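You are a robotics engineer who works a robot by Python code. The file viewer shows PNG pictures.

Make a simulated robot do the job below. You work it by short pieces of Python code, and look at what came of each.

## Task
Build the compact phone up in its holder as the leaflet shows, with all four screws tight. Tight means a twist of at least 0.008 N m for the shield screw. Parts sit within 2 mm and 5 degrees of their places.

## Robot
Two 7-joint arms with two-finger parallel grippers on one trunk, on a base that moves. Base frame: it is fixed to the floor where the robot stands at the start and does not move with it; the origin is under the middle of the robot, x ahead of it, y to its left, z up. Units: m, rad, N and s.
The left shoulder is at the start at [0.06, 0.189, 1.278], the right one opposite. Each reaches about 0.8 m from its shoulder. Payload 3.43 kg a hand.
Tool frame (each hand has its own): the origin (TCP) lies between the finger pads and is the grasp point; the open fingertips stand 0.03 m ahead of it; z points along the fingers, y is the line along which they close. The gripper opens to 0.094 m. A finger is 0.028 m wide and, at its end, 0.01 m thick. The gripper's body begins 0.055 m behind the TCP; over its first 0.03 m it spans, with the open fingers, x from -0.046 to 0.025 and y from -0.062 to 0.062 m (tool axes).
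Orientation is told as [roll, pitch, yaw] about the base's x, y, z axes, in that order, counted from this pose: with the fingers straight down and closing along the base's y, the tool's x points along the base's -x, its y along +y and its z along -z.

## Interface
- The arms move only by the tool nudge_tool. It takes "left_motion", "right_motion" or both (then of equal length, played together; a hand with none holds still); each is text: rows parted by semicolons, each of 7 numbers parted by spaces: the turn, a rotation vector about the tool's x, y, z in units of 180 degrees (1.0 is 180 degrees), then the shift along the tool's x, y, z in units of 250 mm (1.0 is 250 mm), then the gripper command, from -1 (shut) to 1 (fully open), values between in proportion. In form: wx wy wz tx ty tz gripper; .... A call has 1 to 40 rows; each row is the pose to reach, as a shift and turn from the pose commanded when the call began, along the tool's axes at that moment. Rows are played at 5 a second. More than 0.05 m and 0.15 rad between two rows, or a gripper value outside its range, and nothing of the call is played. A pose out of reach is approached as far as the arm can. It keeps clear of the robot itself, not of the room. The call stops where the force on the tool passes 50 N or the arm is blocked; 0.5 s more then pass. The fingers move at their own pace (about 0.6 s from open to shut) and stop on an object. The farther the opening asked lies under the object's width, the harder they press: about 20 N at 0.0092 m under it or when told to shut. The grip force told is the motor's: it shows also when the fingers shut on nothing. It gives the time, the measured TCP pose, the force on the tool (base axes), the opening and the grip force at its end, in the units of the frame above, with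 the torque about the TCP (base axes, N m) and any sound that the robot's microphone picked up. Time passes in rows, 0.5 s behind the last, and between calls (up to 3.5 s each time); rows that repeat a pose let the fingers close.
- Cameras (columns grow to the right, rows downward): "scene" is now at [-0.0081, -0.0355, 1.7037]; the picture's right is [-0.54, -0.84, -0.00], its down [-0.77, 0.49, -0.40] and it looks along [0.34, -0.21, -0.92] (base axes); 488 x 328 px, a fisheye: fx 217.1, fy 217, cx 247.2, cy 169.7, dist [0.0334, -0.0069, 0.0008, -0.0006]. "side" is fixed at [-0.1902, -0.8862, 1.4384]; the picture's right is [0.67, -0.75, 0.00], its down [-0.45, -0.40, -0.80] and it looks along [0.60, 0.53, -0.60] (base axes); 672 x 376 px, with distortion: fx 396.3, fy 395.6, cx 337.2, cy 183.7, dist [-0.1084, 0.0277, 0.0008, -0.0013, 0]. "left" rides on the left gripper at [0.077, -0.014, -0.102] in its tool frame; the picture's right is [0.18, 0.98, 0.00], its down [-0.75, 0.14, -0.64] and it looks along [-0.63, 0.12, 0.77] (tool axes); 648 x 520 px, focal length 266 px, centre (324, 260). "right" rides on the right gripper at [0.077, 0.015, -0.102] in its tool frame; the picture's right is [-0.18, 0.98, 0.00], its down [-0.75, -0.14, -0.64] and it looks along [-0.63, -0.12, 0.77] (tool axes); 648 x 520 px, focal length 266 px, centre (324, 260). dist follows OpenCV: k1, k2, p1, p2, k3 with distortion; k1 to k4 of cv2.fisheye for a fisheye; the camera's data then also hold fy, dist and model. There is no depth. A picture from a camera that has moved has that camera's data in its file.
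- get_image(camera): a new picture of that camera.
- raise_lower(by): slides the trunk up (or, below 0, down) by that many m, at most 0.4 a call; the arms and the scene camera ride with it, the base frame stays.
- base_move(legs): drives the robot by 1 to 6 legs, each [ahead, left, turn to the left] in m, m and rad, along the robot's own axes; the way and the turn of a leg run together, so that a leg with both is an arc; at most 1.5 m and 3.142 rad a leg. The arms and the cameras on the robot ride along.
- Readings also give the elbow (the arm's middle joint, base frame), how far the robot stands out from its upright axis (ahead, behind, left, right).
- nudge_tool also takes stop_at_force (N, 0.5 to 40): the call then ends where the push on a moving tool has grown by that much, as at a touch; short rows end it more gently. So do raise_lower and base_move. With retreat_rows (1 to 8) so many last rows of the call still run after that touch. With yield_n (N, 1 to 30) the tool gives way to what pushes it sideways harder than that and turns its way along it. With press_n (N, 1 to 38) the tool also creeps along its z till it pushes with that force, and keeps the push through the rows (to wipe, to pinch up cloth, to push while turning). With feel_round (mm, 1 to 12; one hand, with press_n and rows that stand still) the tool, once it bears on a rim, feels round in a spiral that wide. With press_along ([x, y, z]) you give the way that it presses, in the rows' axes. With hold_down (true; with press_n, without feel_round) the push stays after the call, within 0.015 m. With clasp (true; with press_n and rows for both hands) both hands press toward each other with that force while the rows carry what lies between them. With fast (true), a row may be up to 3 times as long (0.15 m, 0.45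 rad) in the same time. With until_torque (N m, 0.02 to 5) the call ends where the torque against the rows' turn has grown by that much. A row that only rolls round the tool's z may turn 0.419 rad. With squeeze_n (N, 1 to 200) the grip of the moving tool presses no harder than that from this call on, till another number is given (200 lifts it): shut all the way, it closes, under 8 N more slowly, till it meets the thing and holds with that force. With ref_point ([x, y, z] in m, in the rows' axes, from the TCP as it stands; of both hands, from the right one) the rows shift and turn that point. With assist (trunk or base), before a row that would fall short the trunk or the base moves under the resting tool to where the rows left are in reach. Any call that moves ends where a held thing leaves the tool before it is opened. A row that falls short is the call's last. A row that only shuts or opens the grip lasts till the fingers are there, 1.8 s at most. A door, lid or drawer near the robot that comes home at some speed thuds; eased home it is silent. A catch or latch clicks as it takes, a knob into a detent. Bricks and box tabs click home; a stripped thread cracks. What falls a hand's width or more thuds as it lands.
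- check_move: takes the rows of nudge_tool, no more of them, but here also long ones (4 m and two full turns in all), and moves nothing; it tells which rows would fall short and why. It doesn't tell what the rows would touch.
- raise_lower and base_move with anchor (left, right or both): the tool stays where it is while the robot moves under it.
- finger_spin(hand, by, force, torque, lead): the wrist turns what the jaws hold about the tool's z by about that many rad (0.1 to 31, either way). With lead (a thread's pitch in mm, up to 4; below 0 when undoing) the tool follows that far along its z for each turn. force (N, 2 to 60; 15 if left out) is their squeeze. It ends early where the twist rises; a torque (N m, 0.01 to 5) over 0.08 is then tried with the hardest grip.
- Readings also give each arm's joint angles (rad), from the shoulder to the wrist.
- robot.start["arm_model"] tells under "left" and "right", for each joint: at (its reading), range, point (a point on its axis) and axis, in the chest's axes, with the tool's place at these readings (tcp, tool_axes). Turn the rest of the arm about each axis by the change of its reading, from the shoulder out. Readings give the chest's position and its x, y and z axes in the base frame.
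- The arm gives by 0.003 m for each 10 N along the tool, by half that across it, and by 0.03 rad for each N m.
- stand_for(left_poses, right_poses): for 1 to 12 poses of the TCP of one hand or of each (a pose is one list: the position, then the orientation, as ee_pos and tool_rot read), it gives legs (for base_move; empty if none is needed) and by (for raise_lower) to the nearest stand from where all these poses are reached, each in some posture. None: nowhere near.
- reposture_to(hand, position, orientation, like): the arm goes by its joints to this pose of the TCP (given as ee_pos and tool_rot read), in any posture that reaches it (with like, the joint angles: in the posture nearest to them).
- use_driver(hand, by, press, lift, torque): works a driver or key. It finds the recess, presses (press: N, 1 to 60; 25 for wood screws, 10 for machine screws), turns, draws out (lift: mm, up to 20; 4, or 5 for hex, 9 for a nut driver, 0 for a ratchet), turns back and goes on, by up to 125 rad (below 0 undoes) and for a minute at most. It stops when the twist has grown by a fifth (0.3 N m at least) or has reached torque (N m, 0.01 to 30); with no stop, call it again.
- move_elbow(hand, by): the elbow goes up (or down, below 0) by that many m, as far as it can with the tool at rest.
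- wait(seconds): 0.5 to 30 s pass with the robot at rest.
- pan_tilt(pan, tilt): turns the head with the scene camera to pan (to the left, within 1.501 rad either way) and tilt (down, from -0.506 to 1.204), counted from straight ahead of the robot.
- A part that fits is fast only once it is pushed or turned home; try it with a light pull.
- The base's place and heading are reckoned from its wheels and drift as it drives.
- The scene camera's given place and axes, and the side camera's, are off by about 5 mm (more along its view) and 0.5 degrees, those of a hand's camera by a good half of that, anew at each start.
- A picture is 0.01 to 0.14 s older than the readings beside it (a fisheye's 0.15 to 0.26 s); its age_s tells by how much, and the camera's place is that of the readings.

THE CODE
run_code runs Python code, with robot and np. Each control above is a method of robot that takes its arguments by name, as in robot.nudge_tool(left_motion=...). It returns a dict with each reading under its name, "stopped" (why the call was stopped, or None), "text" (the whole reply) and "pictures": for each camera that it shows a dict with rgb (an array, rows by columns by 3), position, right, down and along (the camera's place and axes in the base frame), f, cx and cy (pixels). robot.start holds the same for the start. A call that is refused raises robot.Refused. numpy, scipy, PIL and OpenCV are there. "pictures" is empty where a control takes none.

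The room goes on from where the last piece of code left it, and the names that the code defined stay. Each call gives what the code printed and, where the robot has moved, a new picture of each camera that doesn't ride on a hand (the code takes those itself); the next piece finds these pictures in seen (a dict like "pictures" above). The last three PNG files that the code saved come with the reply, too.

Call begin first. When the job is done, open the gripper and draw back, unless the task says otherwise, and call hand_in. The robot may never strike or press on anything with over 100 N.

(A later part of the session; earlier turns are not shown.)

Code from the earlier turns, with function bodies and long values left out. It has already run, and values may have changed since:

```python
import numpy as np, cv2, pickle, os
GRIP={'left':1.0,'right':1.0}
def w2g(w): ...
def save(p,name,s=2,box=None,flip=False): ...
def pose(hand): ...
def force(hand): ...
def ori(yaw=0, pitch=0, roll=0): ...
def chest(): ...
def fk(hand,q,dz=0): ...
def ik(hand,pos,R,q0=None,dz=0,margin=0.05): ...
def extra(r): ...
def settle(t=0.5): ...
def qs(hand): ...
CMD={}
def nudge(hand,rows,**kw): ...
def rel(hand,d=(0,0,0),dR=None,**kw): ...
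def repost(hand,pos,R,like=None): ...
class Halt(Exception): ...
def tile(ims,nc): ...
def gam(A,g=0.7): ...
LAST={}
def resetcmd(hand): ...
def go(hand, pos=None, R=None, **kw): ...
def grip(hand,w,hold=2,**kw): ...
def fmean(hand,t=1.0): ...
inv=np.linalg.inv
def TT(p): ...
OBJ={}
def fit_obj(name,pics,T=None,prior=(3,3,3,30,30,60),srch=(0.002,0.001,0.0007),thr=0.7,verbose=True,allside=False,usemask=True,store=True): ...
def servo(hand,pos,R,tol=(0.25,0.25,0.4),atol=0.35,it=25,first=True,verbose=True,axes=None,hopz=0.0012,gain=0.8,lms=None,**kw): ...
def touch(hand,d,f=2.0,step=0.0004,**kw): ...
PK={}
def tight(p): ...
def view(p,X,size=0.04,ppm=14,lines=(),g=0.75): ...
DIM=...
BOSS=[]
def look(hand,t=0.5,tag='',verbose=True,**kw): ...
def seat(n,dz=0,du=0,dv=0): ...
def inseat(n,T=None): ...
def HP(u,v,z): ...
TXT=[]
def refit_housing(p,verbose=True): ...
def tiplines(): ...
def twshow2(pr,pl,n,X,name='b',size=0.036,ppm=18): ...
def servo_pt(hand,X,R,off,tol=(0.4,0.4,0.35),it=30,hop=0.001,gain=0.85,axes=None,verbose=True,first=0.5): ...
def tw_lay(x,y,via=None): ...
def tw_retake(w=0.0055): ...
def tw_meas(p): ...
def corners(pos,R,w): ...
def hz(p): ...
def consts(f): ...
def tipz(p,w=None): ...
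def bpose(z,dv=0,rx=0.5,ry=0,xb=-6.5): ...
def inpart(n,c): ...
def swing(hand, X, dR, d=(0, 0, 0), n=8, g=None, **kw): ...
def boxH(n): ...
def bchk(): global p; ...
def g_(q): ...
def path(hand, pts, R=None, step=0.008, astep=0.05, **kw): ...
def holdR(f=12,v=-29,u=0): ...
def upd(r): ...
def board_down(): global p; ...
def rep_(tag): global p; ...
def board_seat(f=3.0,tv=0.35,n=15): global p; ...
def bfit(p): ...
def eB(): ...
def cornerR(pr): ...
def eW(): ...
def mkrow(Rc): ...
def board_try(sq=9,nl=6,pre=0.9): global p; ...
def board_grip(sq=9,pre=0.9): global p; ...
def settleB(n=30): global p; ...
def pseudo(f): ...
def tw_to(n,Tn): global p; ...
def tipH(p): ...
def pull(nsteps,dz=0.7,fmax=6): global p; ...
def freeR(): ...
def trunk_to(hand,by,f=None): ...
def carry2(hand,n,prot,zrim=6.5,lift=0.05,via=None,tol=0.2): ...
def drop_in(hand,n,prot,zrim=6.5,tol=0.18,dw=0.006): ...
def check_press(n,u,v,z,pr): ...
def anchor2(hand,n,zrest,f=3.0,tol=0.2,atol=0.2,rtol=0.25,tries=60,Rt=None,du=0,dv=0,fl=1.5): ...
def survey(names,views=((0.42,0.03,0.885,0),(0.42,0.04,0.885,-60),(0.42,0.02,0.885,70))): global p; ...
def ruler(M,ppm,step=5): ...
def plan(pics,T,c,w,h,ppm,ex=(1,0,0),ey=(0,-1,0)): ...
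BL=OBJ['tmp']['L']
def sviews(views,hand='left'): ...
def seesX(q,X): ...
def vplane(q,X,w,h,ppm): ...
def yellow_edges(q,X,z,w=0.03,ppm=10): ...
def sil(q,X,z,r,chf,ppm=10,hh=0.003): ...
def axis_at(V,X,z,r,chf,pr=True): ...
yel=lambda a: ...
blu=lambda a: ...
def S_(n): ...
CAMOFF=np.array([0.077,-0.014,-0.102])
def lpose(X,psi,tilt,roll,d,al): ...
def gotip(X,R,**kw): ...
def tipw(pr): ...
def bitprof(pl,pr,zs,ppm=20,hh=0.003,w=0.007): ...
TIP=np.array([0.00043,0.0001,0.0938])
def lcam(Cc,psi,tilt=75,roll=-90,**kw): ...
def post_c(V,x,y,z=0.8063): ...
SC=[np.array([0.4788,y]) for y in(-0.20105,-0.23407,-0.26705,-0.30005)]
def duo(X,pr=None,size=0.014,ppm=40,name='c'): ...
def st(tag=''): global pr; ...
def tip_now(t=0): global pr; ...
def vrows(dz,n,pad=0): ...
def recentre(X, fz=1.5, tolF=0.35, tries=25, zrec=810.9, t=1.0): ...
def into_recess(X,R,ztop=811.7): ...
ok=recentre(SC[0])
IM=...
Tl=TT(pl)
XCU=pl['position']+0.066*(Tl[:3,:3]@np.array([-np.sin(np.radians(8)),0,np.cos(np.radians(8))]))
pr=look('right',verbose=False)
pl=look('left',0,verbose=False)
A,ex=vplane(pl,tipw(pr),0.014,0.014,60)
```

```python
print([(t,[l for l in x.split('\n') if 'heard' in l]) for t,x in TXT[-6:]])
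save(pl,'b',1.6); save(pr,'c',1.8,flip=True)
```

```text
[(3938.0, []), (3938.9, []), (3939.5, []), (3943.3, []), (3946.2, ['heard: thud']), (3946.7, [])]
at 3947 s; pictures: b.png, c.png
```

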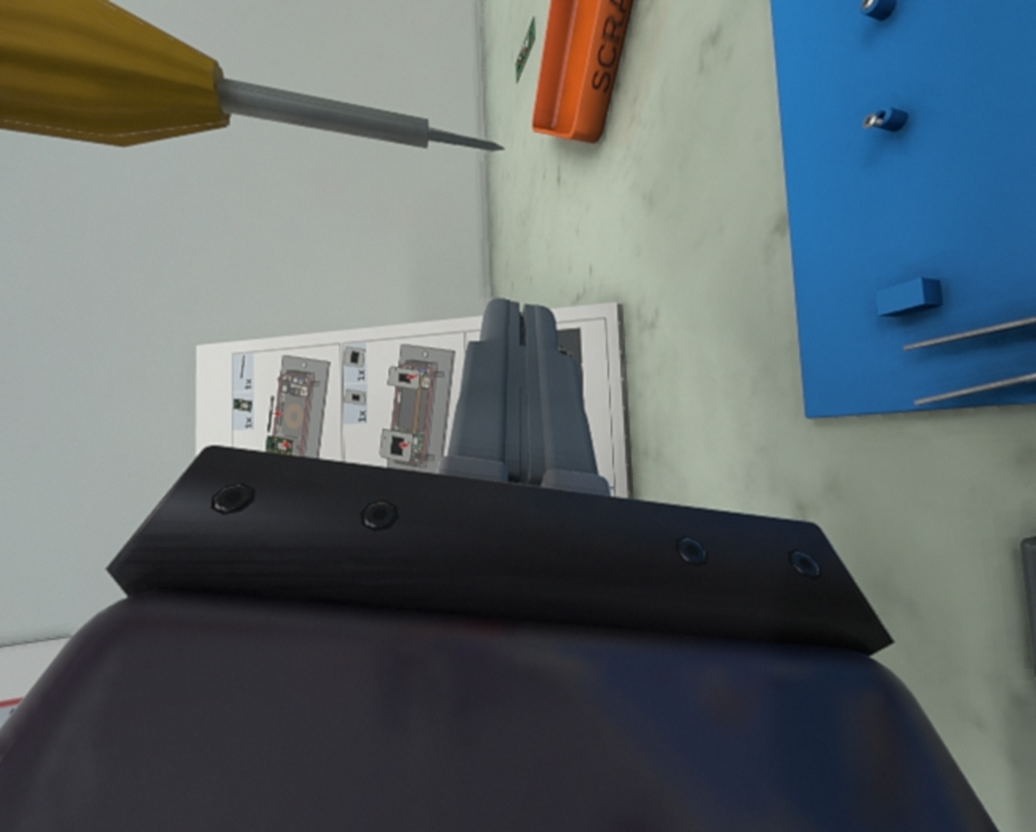

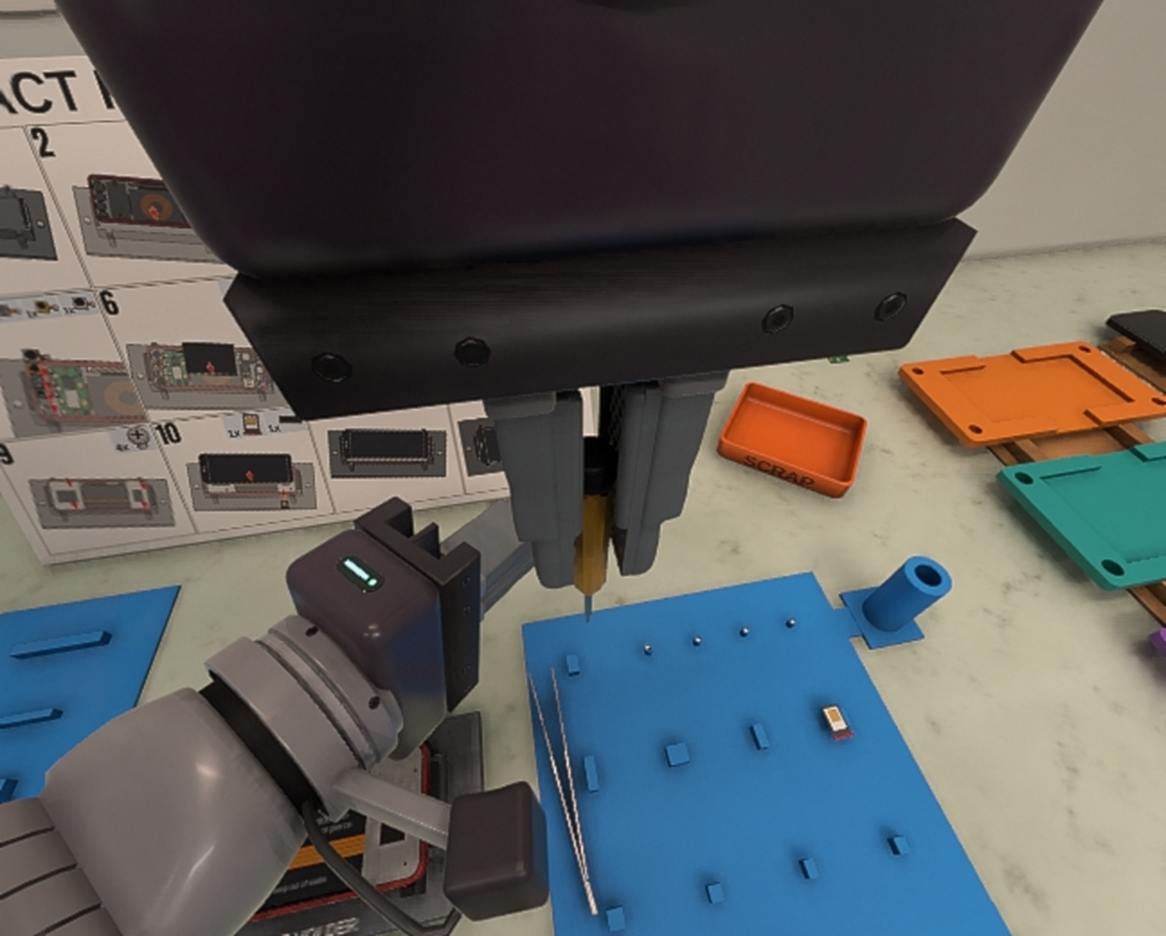

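```python
save(np.hstack([view(pl,np.r_[SC[0],0.811],0.014,50),view(pl,np.r_[SC[1],0.811],0.014,50)]),'c',1)
```

```text
at 3947 s; pictures: c.png
```

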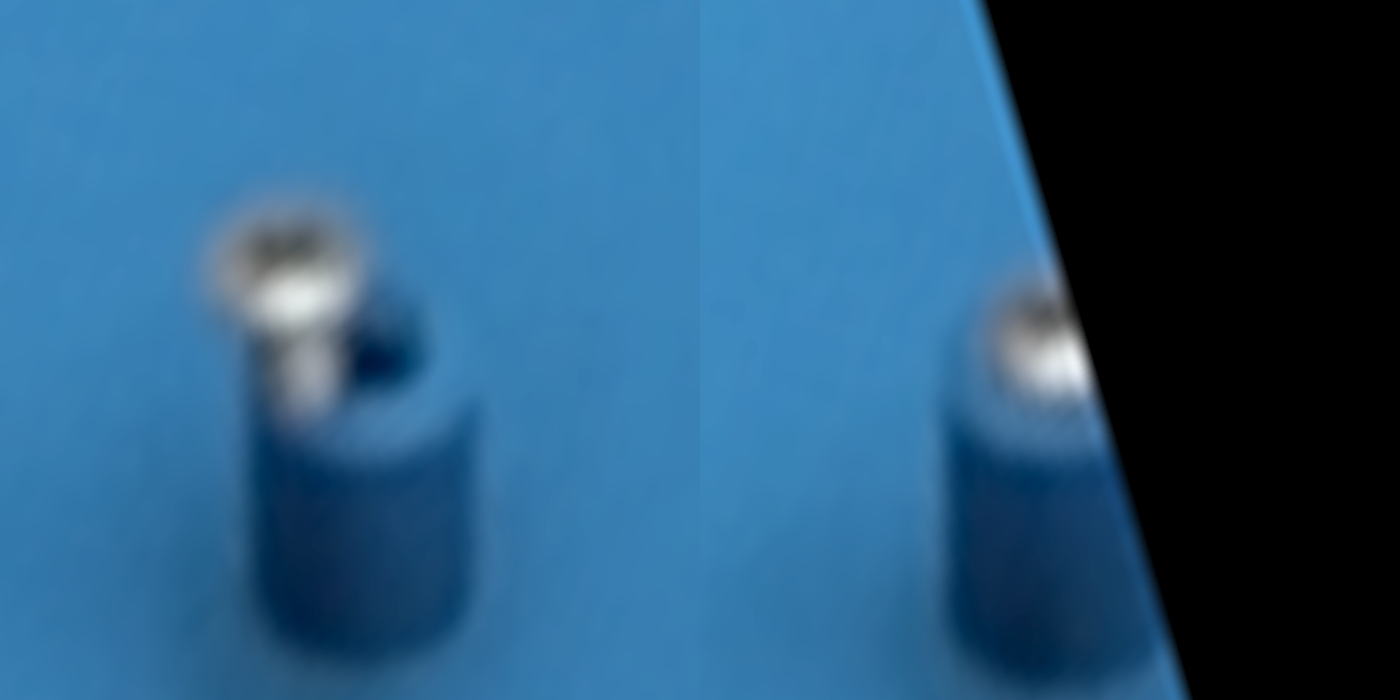

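```python
gotip((0.44,-0.24,0.93),ori(0),step=0.015,quiet=True); gotip((0.40,-0.42,0.95),ori(0),quiet=True)
SV2=[]
for Cc,psi in [((0.40,-0.12,0.915),-45),((0.423,-0.145,0.912),-48),((0.385,-0.19,0.912),-12),((0.405,-0.20,0.912),-5)]:
    pl=lcam(Cc,psi,step=0.008); SV2.append(pl); print(np.round(pl['sd']*1e3,2),np.round(force('left'),1))
save(tile([ruler(gam(vplane(q,np.r_[SC[0]+[0,0.0017],0.811],0.012,0.014,40)[0]),40,1) for q in SV2],4),'c',1)
```

```text
[0.06 0.05 0.09] [ 0.5 -0.9  0.1]
[0.06 0.06 0.07] [-0.3 -0.   1.1]
[0.13 0.08 0.1 ] [ 0.2 -0.6  0.2]
[0.09 0.07 0.08] [ 0.3 -0.4 -0.5]
at 3958 s; pictures: scene, side, c.png
```

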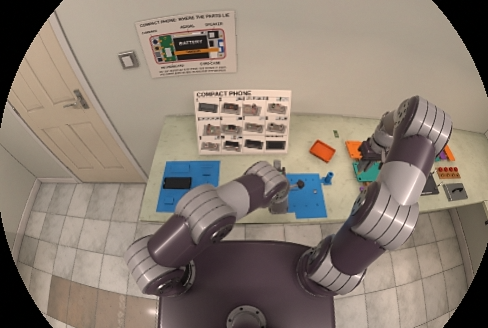

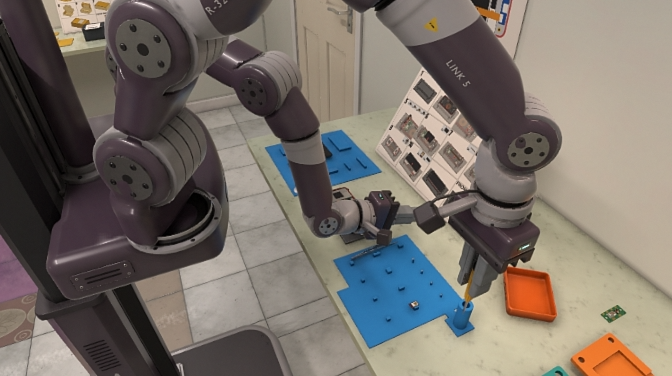

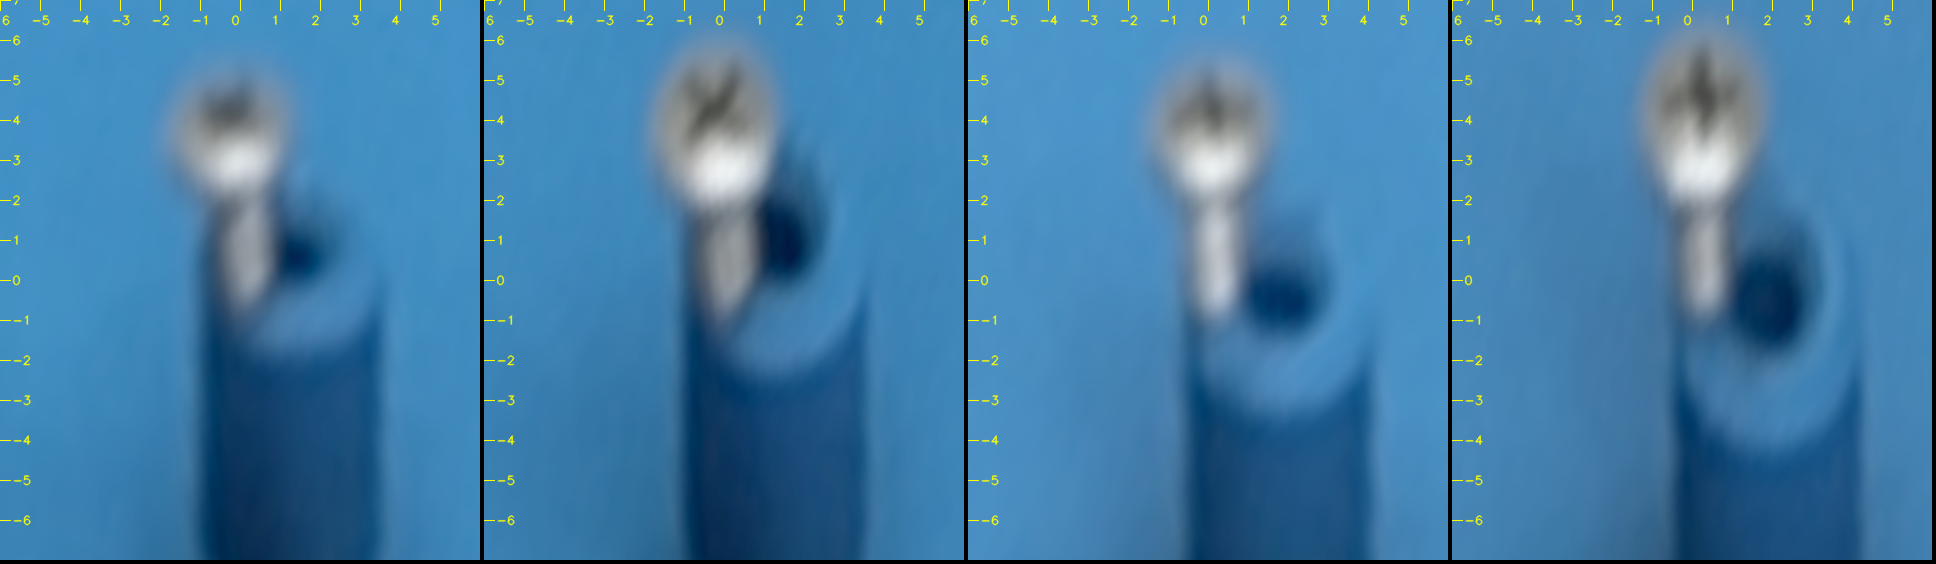

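```python
lcam((0.40,-0.18,0.93),-30,step=0.015); pl=lcam((0.40,-0.15,0.925),-45,step=0.015)
gotip((0.43,-0.30,0.93),ori(0),quiet=True); gotip(np.r_[SC[1]+[0,-0.015],0.85],ori(0),quiet=True); gotip(np.r_[SC[1],0.825],ori(0),step=0.01,quiet=True)
tip_now(0.5); gotip(np.r_[SC[1],0.815],ori(0),step=0.003,quiet=True)
F=into_recess(SC[1],ori(0))
IM=[duo(np.r_[SC[1],0.812],name=None,ppm=30)]
def twist(deg,press=3,step=0.15,**kw):
    # deg>0: clockwise seen from above (tool +z)
    a=np.radians(deg); n=int(np.ceil(abs(a)/step)); rows=[np.r_[0,0,a*i/n/np.pi,0,0,0,GRIP['right']] for i in range(1,n+1)]
    if press: kw['press_n']=press
    return nudge('right',rows,ref_point=[float(v) for v in TIP],**kw)
for d in(30,-60,30):
    r=twist(d); st('twist %d %s'%(d,extra(r))); IM.append(duo(np.r_[SC[1],0.812],name=None,ppm=30))
save(tile(IM,2),'c',1)
```

```text
servo_pt it 1 ok err [-0.18 -0.02 -0.39] F [ 0.  -0.3 -0.2]
  down tip [ 478.74 -233.97  810.95] F [0.15 0.12 2.21] Tq [-0.04, -0.01, -0.02]
twist 30 [] tip [ 478.3  -233.7   810.86] F [0.4  0.03 3.18] Tq [0.0, -0.03, -0.02]
twist -60 [] tip [ 478.02 -233.87  810.85] F [ 0.   -0.68  3.43] Tq [-0.03, -0.03, -0.01]
twist 30 [] tip [ 477.86 -233.62  810.85] F [ 0.1  -0.43  3.21] Tq [-0.04, -0.02, 0.01]
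at 3975 s; pictures: scene, side, c.png
```

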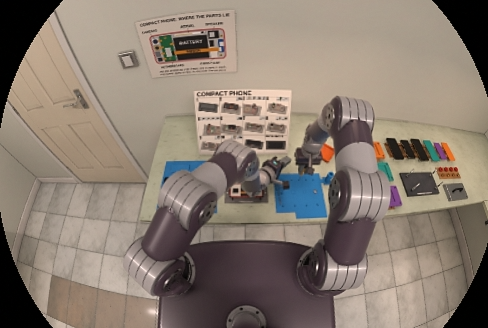

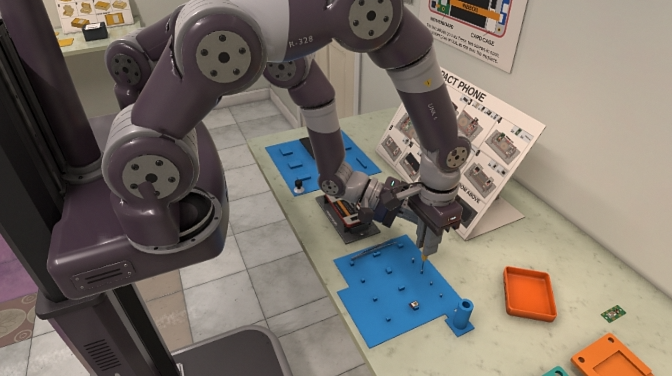

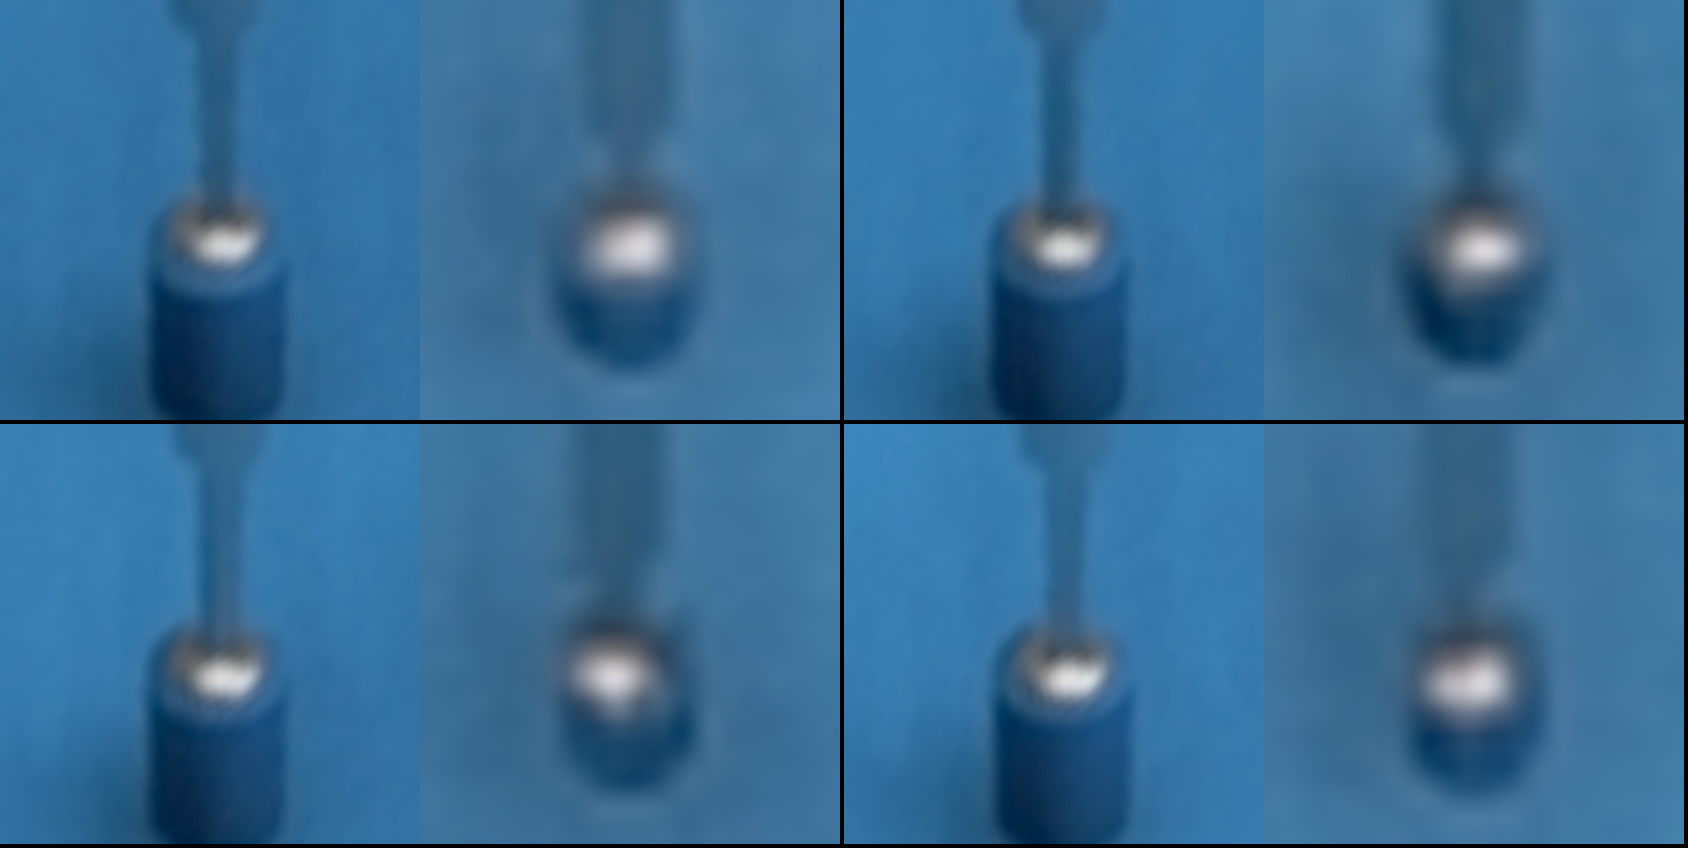

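```python
IM=[]
trunk_to('right',0.003); st('up'); IM.append(duo(np.r_[SC[1],0.812],name=None,ppm=30))
for t in(3,8,20):
    settle(t); st('wait %d'%t); IM.append(duo(np.r_[SC[1],0.812],name=None,ppm=30))
save(tile(IM,2),'c',1)
```

```text
up tip [ 477.91 -233.52  812.65] F [ 0.22  0.11 -0.06] Tq [-0.01, 0.0, 0.0]
wait 3 tip [ 477.92 -233.47  812.61] F [ 0.22 -0.37  0.2 ] Tq [0.02, 0.0, 0.01]
wait 8 tip [ 477.93 -233.52  812.58] F [ 0.09 -0.17 -0.33] Tq [0.02, 0.02, 0.0]
wait 20 tip [ 477.91 -233.48  812.66] F [-0.04 -0.25 -0.4 ] Tq [0.02, 0.01, 0.03]
at 4009 s; pictures: scene, side, c.png
```

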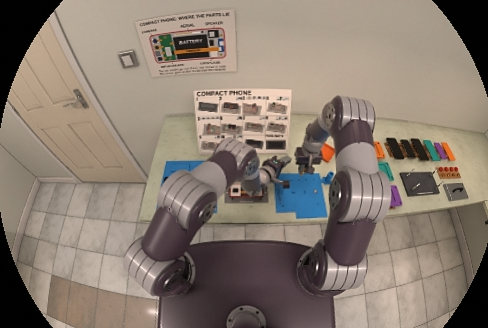

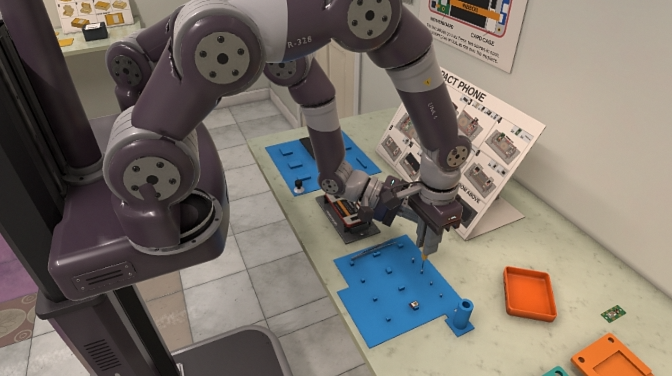

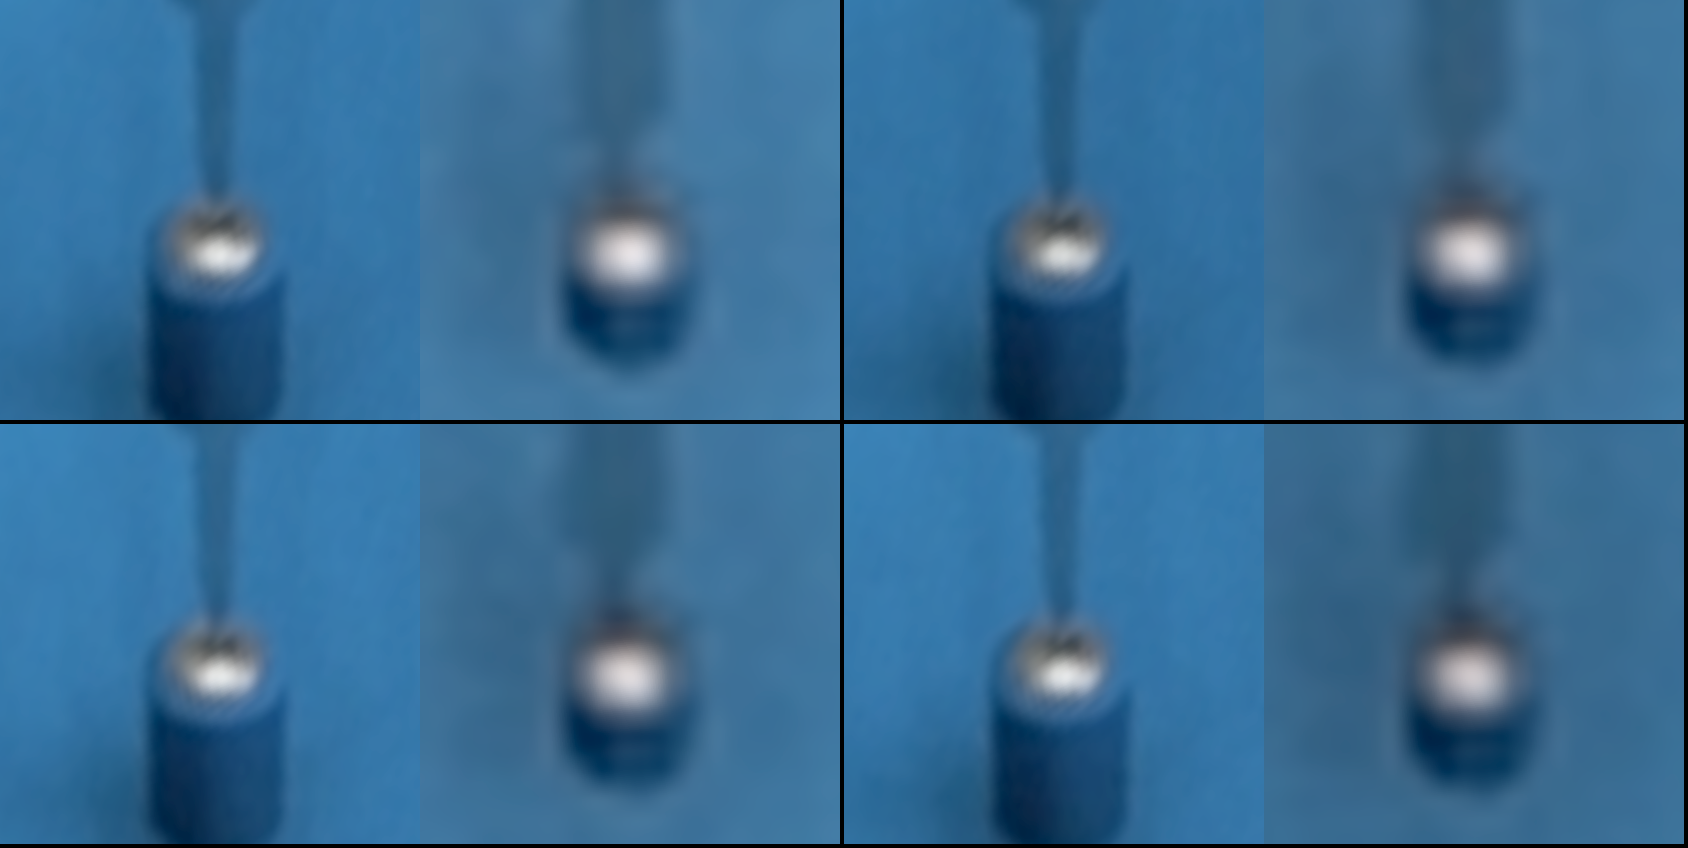

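```python
trunk_to('right',0.012); st('up'); duo(np.r_[SC[1],0.812])
gotip(np.r_[SC[1]+[-0.01,-0.02],0.87],ori(0),step=0.01,quiet=True); gotip((0.42,-0.31,0.93),ori(0),quiet=True); gotip((0.39,-0.44,0.93),ori(0),quiet=True)
lcam((0.38,-0.03,1.0),-30,step=0.02)
settle(0.5); q0=qs('left'); Pv=np.array([0.45,0.0,0.97]); qv=ik('left',Pv,ori(-90),np.array([-0.3,0.5,0.53,1.65,0.0,0.5,1.5]))[0]; print(q0,qv)
for t in np.linspace(0,1,7):
    P,R,pts=fk('left',q0+(qv-q0)*t); print(np.round(P+R[:,2]*0.03,3),np.round(P+R@CAMOFF,3))
```

```text
up tip [ 478.56 -233.92  825.03] F [ 0.12 -0.35 -0.16] Tq [0.01, -0.03, -0.01]
[-0.356  0.763  0.744  1.7   -0.159 -1.377  1.557] [-0.4548  0.619   0.4294  1.4622 -0.0017  0.6302 -1.1126]
[ 0.526 -0.022  0.952] [ 0.38  -0.027  1.   ]
[ 0.538 -0.025  0.923] [ 0.39  -0.03   0.964]
[ 0.539 -0.024  0.903] [ 0.393 -0.012  0.947]
[ 0.53  -0.019  0.893] [0.393 0.017 0.953]
[ 0.511 -0.013  0.895] [0.399 0.046 0.982]
[ 0.484 -0.006  0.911] [0.414 0.068 1.025]
[0.45 0.   0.94] [0.436 0.077 1.072]
at 4018 s; pictures: scene, side, c.png
```

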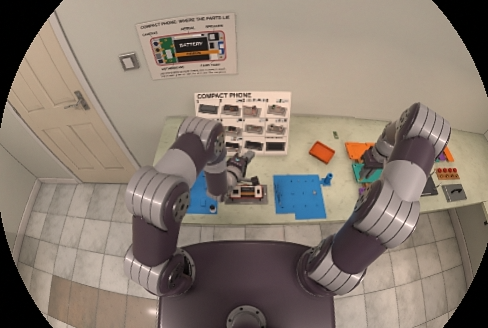

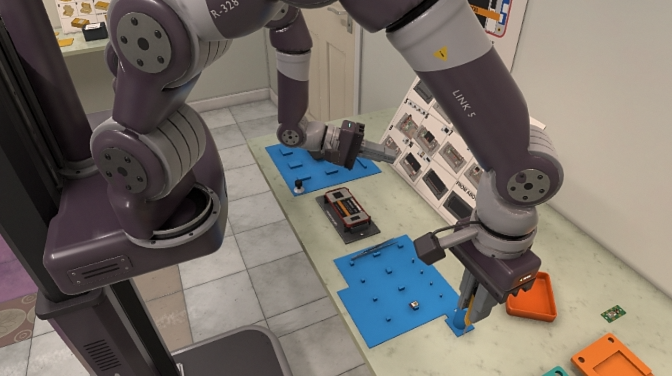

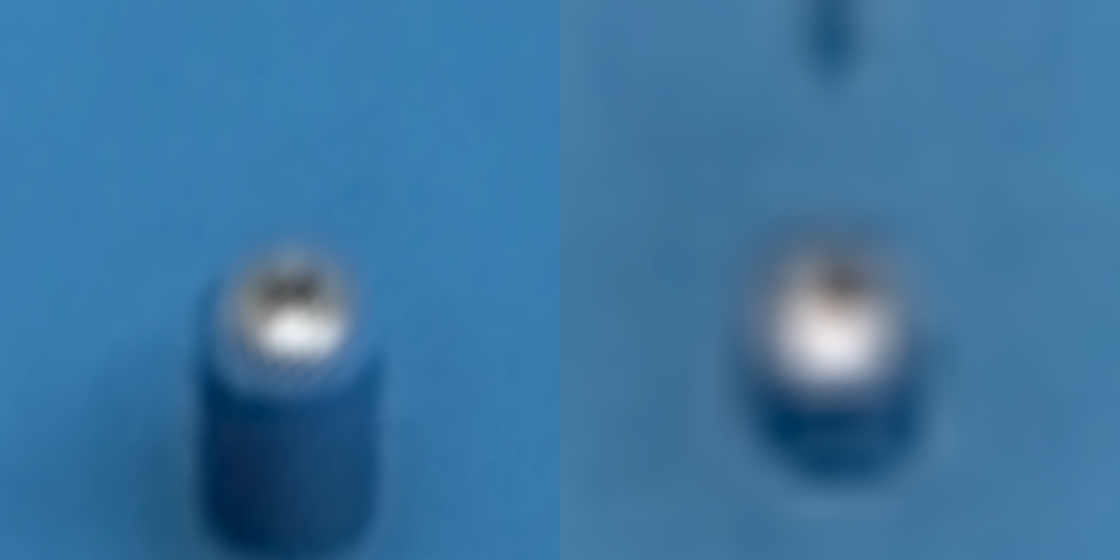

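```python
repost('left',Pv,ori(-90),like=qv); print(qs('left'),chest()[0])
go('left',(0.425,0.0,0.89),ori(-90),grip=-1,quiet=True); p=look('left',verbose=False); refit_housing(p)
OBJ['housing']['L']=list(BL)
def edge_push(vedge,sgn,yaw,ztip=4.6,gap=1.6,over=1.3):
    R=ori(yaw); off=R@np.array([0,0,0.0301]); v0=vedge-sgn*(14+gap)
    go('left',HP(5.7,v0,10)-off,R,grip=-1,quiet=True); p=look('left',verbose=False)
    go('left',HP(5.7,v0,5.6)-off,R,step=0.001,stop_at_force=2,quiet=True,ok=True)
    p=servo('left',HP(5.7,v0,ztip)-off,R,tol=(0.6,0.5,0.2),atol=0.3,first=False,it=40,hopz=0.0008)
    r=touch('left',[0,sgn*(gap+over)*1e-3,0],f=2,step=0.0004); F=fmean('left',0.6); p=look('left',0,verbose=False)
    print('  push stop',bool(r['stopped']),'F',np.round(F,1),'tip',np.round((inv(OBJ['housing']['T'])@TT(p)@[0,0,0.0301,1])[:3]*1e3+[0,sgn*14,0],2))
    rel('left',[0,-sgn*0.003,0.001],n=2,quiet=True); rel('left',[0,0,0.02],step=0.005,quiet=True)
edge_push(23.85,1,-90)
grip('left',0.09,hold=0)
V=sviews([(0.42,0.04,0.88,-70),(0.43,0.045,0.88,0),(0.42,0.035,0.88,70)])
n='shieldL'; fit_obj(n,V,seat(n,5.0),prior=(1,1,1,40,40,20),allside=True); print(inseat(n))
```

```text
left p [0.4507 0.0006 0.9696] ypr [-89.95  -0.06  -0.17] F [-0.9 -0.3  0.6] w 0.0 gf 0.0 stop 
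[-0.447  0.648  0.377  1.503  0.002  0.618 -1.122] [-0.0001 -0.0008  1.1975]
  housing xyz [418.88  -1.09 825.8 ] rx 0.00 ry 0.00 yaw -0.14 n 12
  servo left it 4 ok err mm [-0.18  0.26  0.12] deg [-0.09  0.04  0.12] sd [0.03 0.03 0.03] id 2681 F [ 0.2  1.  -0.3]
left p [0.4268 0.0066 0.8593] ypr [-89.95   0.11  -0.  ] F [ 0.1 -0.2 -1.4] w 0.0 gf 0.1 stop stopped in row 4 (left hand): the force on the tool changed 
  push stop True F [-0.1 -0.2  0.8] tip [ 6.36 22.8   4.2 ]
left p [0.4247 0.0034 0.8809] ypr [-89.84  -0.11  -0.23] F [ 0.6 -0.1 -0.3] w 0.0897 gf 0.0 stop 
housing xyz [418.78  -1.06 825.8 ] rx 0.00 ry 0.00 yaw -0.10 68
  obj shieldL xyz [418.77  42.54 830.68] rx -1.41 ry 0.00 yaw -0.34 | n 60 pat 18 res 0.4 sd [0.02 0.02 0.05 4.03 3.11 1.29]
xyz [-0.07 -0.36  4.88] rx -1.41 ry 0.00 yaw -0.24
at 4042 s; pictures: scene, side
```

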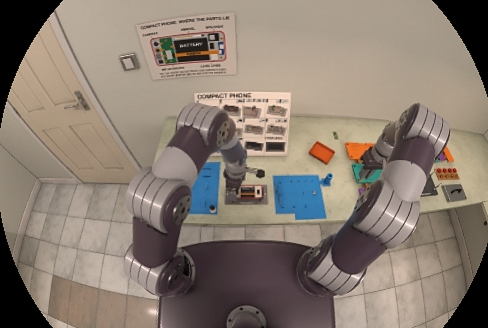

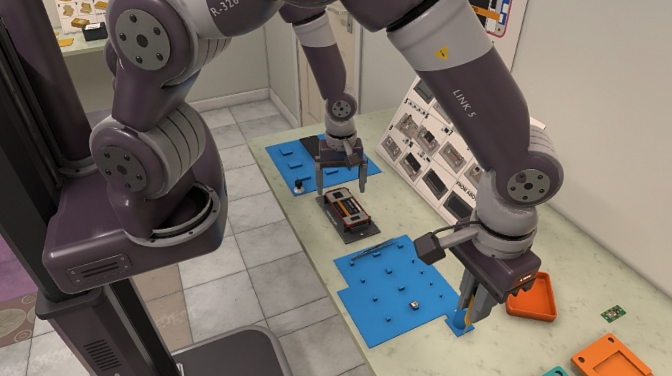

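```python
def edge_push2(n,sgn,yaw,ztip=4.6,tries=25):
    R=ori(yaw); off=R@np.array([0,0,0.0301]); Hn=inv(OBJ['housing']['T'])@OBJ[n]['T']; hl=DIM[n][1]/2; vnom=PK[n][1]-sgn*hl
    v0=vnom-sgn*(14+2.0)
    go('left',HP(5.7,v0,14)-off,R,grip=-1,quiet=True,hold=2); p=look('left',verbose=False)
    go('left',HP(5.7,v0,5.8)-off,R,step=0.001,stop_at_force=2,quiet=True,ok=True)
    p=servo('left',HP(5.7,v0,ztip+0.1)-off,R,tol=(0.6,0.5,0.3),atol=0.3,first=False,it=40,hopz=0.0008)
    for k in range(tries):
        F=fmean('left',0.5); p=look('left',0,verbose=False); refit_housing(p,False)
        T=fit_obj(n,tight(p),OBJ['housing']['T']@Hn,prior=(1,1,.02,1,1,10),verbose=False); Hn=inv(OBJ['housing']['T'])@T
        tp=(inv(OBJ['housing']['T'])@TT(p)@[0,0,0.0301,1])[:3]*1e3+[0,sgn*14,0]; dv=sgn*(Hn[1,3]*1e3-PK[n][1])
        print('  ',k,'finger',np.round(tp-[0,vnom,0],2),'F',np.round(F,1),'shield out by %.2f'%dv)
        if dv>-0.1 or sgn*F[1]<-2.5: break
        tg=np.array([5.7,vnom+sgn*min(-0.3+0.05*k,0.3),ztip]); d=(tg-tp)*0.8; d[2]+=max(F[2],0)*0.25
        c,Rc=CMD['left']; nudge('left',[np.r_[0,0,0,Rc.T@d/250,-1]])
    rel('left',[0,-sgn*0.003,0.001],n=2,quiet=True); rel('left',[0,0,0.02],step=0.005,quiet=True)
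go('left',(0.425,0.0,0.89),ori(-20),quiet=True); go('left',(0.425,0.0,0.89),ori(-90),grip=-1,quiet=True); look('left',verbose=False)
edge_push2('shieldL',1,-90)
```

```text
servo left it 6 ok err mm [ 0.33  0.26 -0.16] deg [-0.2  -0.1  -0.04] sd [0.03 0.03 0.03] id 2694 F [1.  0.3 0.3]
   0 finger [ 5.92 -1.79  4.61] F [ 0.1 -0.3  0.4] shield out by -0.25
   1 finger [ 6.26 -0.91  5.34] F [-0.2 -0.1  0.5] shield out by -0.19
   2 finger [6.16 0.07 4.48] F [ 0.   0.3 -0.3] shield out by -0.09
at 4063 s; pictures: scene, side
```

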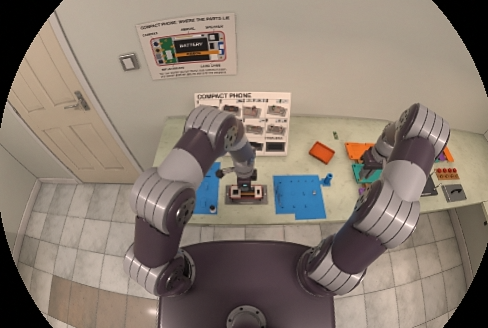

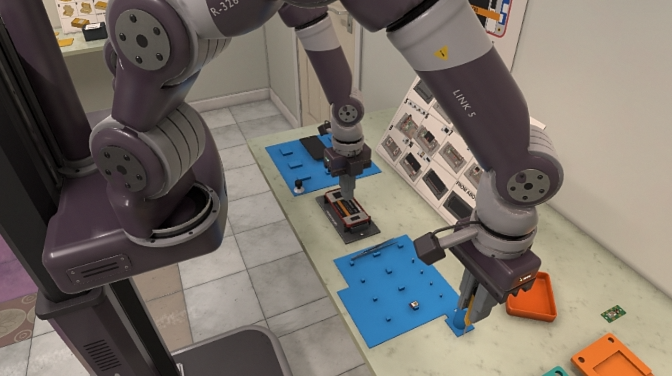

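```python
go('left',(0.425,-0.01,0.89),ori(0),quiet=True); go('left',(0.425,-0.02,0.89),ori(90),quiet=True); p=look('left',verbose=False); refit_housing(p)
OBJ['shieldS']['T']=seat('shieldS',4.95,0.1,0.38)
edge_push2('shieldS',-1,90,ztip=4.5)
grip('left',0.09,hold=0)
V=sviews([(0.42,-0.04,0.88,90),(0.43,-0.045,0.88,0),(0.42,-0.04,0.88,-70),(0.42,0.04,0.88,-90),(0.43,0.045,0.88,0),(0.42,0.035,0.88,80)])
for n in('shieldL','shieldS'): fit_obj(n,V,seat(n,5.0),prior=(1,1,1,40,40,20),allside=True); print(inseat(n))
Hs2=OBJ['housing']['T']; VH2=V
save(tile([ruler(gam(plan(V,Hs2,(b[0],b[1],5.35),8,8,50,ex=(0,-1,0),ey=(-1,0,0))),50,1) for b in BOSS],4),'c',1)
```

```text
housing xyz [418.71  -0.91 825.8 ] rx 0.00 ry 0.00 yaw -0.13 n 6
  servo left it 1 ok err mm [ 0.55  0.01 -0.27] deg [-0.1  -0.07 -0.05] sd [0.04 0.04 0.03] id 2701 F [ 0.2 -0.2  0.4]
   0 finger [5.99 2.22 4.31] F [-0.2 -0.4  2.2] shield out by -0.39
   1 finger [4.88 0.48 4.31] F [0.1 0.2 0. ] shield out by -0.34
   2 finger [5.29 0.48 4.3 ] F [-0.8 -0.3  2.6] shield out by -0.45
   3 finger [6.17 0.67 4.5 ] F [-0.2  0.1  0. ] shield out by -0.37
   4 finger [ 6.02 -0.14  4.56] F [-0.2 -0.5 -0.1] shield out by -0.05
left p [ 0.4246 -0.022   0.8824] ypr [89.9   0.06  0.06] F [0.5 0.9 0.1] w 0.0901 gf 0.1 stop 
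housing xyz [418.99  -0.97 825.8 ] rx 0.00 ry 0.00 yaw -0.06 140
  obj shieldL xyz [418.86  42.84 830.71] rx -1.52 ry 0.01 yaw -0.02 | n 109 pat 32 res 0.5 sd [0.02 0.02 0.03 2.76 2.3  0.87]
xyz [-0.15 -0.14  4.91] rx -1.52 ry 0.01 yaw 0.04
  obj shieldS xyz [418.92 -51.32 830.82] rx -1.13 ry 0.09 yaw -0.28 | n 86 pat 26 res 0.4 sd [0.02 0.02 0.04 5.43 2.59 1.14]
xyz [0.06 0.09 5.02] rx -1.13 ry 0.09 yaw -0.22
at 4100 s; pictures: scene, side, c.png
```

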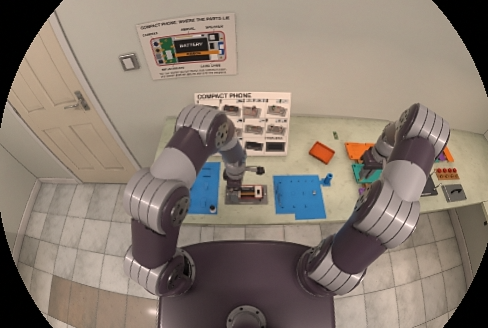

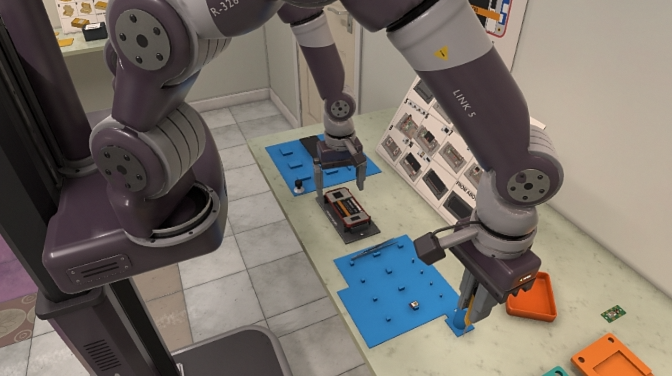

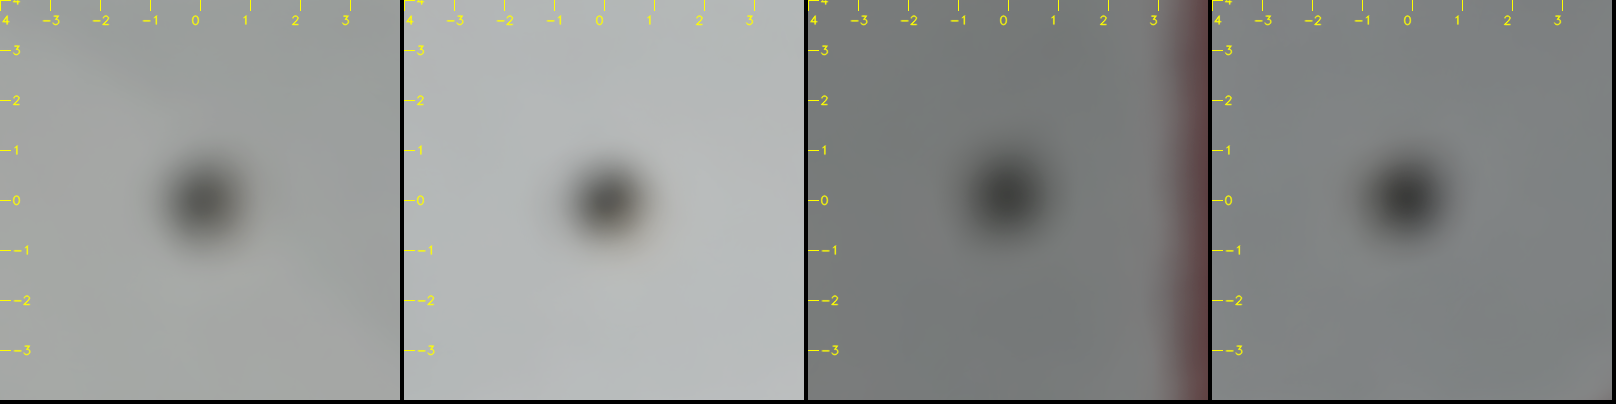

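```python
SW=[]
go('left',(0.44,-0.12,0.89),ori(40),quiet=True)
S1=np.array([0.4791,-0.1996])
for yw in(45,0,-45,-90,-135):
    R=ori(yw); go('left',np.r_[S1,0.825]-R@[0.02,0,0.03],R,grip=w2g(0.06),quiet=True); SW.append(tight(look('left',verbose=False)))
save(tile([ruler(gam(vplane(q,np.r_[S1,0.812],0.008,0.018,40)[0]),40,1) for q in SW],5),'c',1)
```

```text
>> left hand out of reach, approached as far as the arm can: row 4 (row 4: joint 6 at its end (1 is at the shoulder); short by 0.012 m and 0.017 rad)
Traceback (most recent call last):
  File "code349", line 5, in <module>
    R=ori(yw); go('left',np.r_[S1,0.825]-R@[0.02,0,0.03],R,grip=w2g(0.06),quiet=True); SW.append(tight(look('left',verbose=False)))
               ~~^^^^^^^^^^^^^^^^^^^^^^^^^^^^^^^^^^^^^^^^^^^^^^^^^^^^^^^^^^^^^^^^^^^^
Halt: move ended early
at 4104 s; pictures: scene, side
```

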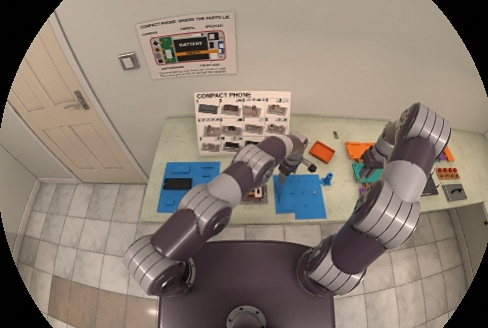

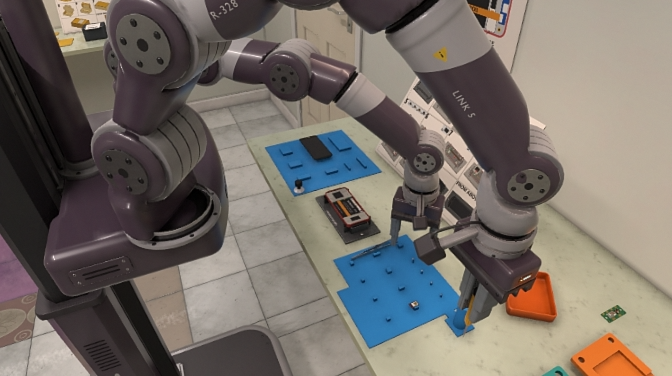

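```python
resetcmd('left'); print(pose('left')[0]); look('left',verbose=False)
go('left',(0.45,-0.10,0.91),ori(30),quiet=True); go('left',(0.42,0.10,0.92),ori(0),quiet=True)
trunk_to('right',-0.04); print(chest()[0],pose('left')[0],pose('right')[0])
TIP=np.array([-0.0001,0.0001,0.0938]); TUBE=np.array([0.47355,-0.3660])
look('right',verbose=False)
gotip(np.r_[TUBE,0.89],ori(0),step=0.02,quiet=True)
pr=servo_pt('right',np.r_[TUBE,0.868],ori(0),TIP,tol=(0.5,0.5,1),it=30,hop=0.001)
save(view(pr,tipw(pr),0.05,16),'c',1)
```

```text
[ 0.4872 -0.179   0.858 ]
[-0.001  -0.0001  1.1631] [0.4181 0.0992 0.8812] [ 0.3902 -0.4413  0.9828]
  servo_pt it 5 ok err [ 0.42  0.34 -0.02] F [ 1.1 -0.3 -1.2]
at 4115 s; pictures: scene, side, c.png
```

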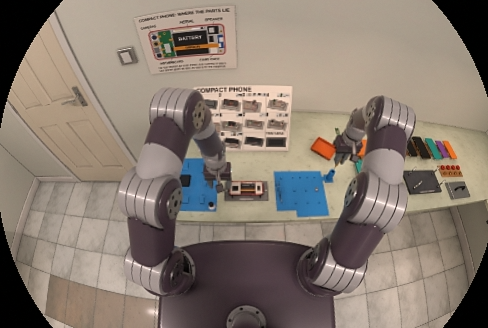

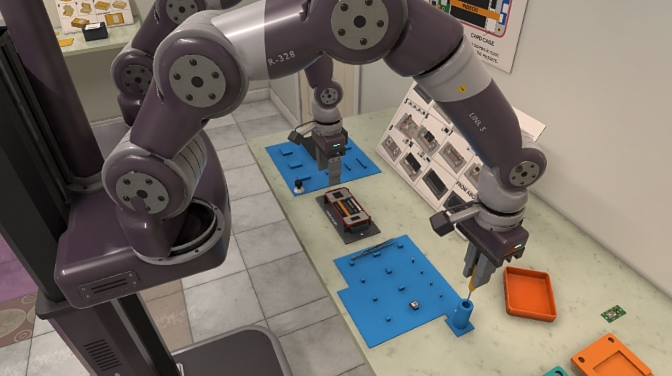

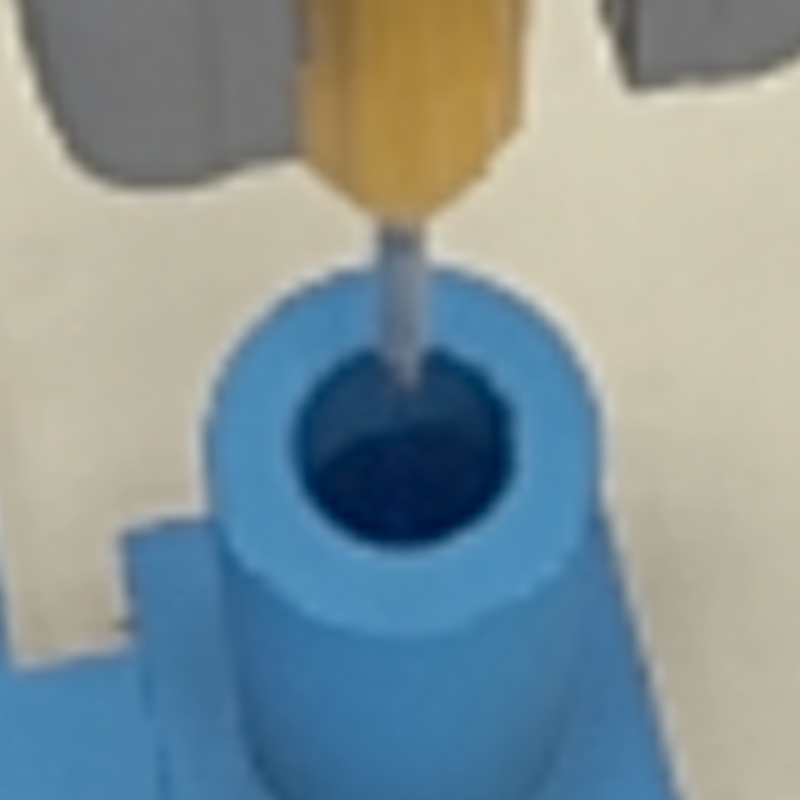

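```python
def stow(zs=(856,844,834,826,818,810,802.5)):
    for z in zs:
        for k in range(4):
            F=fmean('right',0.5); x=tip_now(0); tg=np.r_[TUBE*1e3,z]; d=tg-x; d[:2]=d[:2]*0.8+F[:2]*0.15
            r=touch('right',d/1e3,f=3,step=0.0012 if z<830 else 0.002); F=fmean('right',0.5); x=tip_now(0)
            print(z,np.round(x-np.r_[TUBE*1e3,0],2),np.round(F,1),bool(r['stopped']))
            if not r['stopped'] or x[2]<804.5: break
            rel('right',[0,0,0.0015],quiet=True)
        else: raise Halt('stuck')
    return x,F
x,F=stow()
```

```text
856 [  0.14   0.47 856.24] [ 0.1  0.4 -0.1] False
844 [ -0.79  -0.3  844.01] [ 0.  -0.3 -0.3] False
834 [  0.21  -0.42 833.46] [-0.   0.3 -0.2] False
826 [ -0.49  -0.21 826.15] [-0.2  0.4  0.2] False
818 [ -0.3    0.45 817.86] [ 0.4 -0.2 -0.1] False
810 [ -0.     0.38 809.87] [-0.1  0.1  0.2] False
802.5 [  1.     0.14 803.66] [-0.1 -0.1  0.5] False
at 4134 s; pictures: scene, side
```

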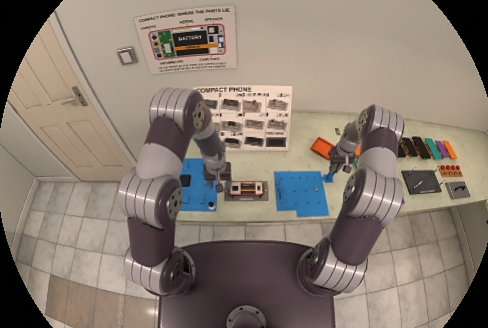

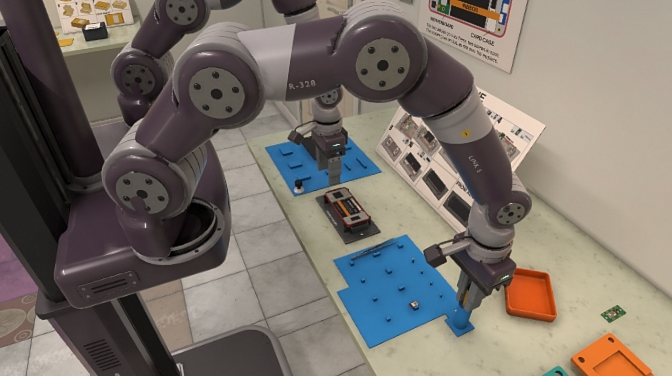

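```python
grip('right',0.034,hold=2)
r=touch('right',[0,0,0.06],f=3,step=0.004); assert not r['stopped']
go('right',(0.46,-0.27,0.955),ori(0),quiet=True); look('right',verbose=False)
SW=[]
for yw in(-45,0,45,90,135):
    R=ori(yw); go('right',np.r_[S1,0.826]-R@[0.02,0,0.03],R,grip=w2g(0.05),quiet=True); SW.append(tight(look('right',verbose=False)))
save(tile([ruler(gam(vplane(q,np.r_[S1,0.812],0.008,0.018,40)[0]),40,1) for q in SW],5),'c',1)
```

```text
right p [ 0.4748 -0.3661  0.896 ] ypr [-0.    0.11  0.06] F [-0.3  0.6 -0.1] w 0.0338 gf 0.1 stop
at 4153 s; pictures: scene, side, c.png
```

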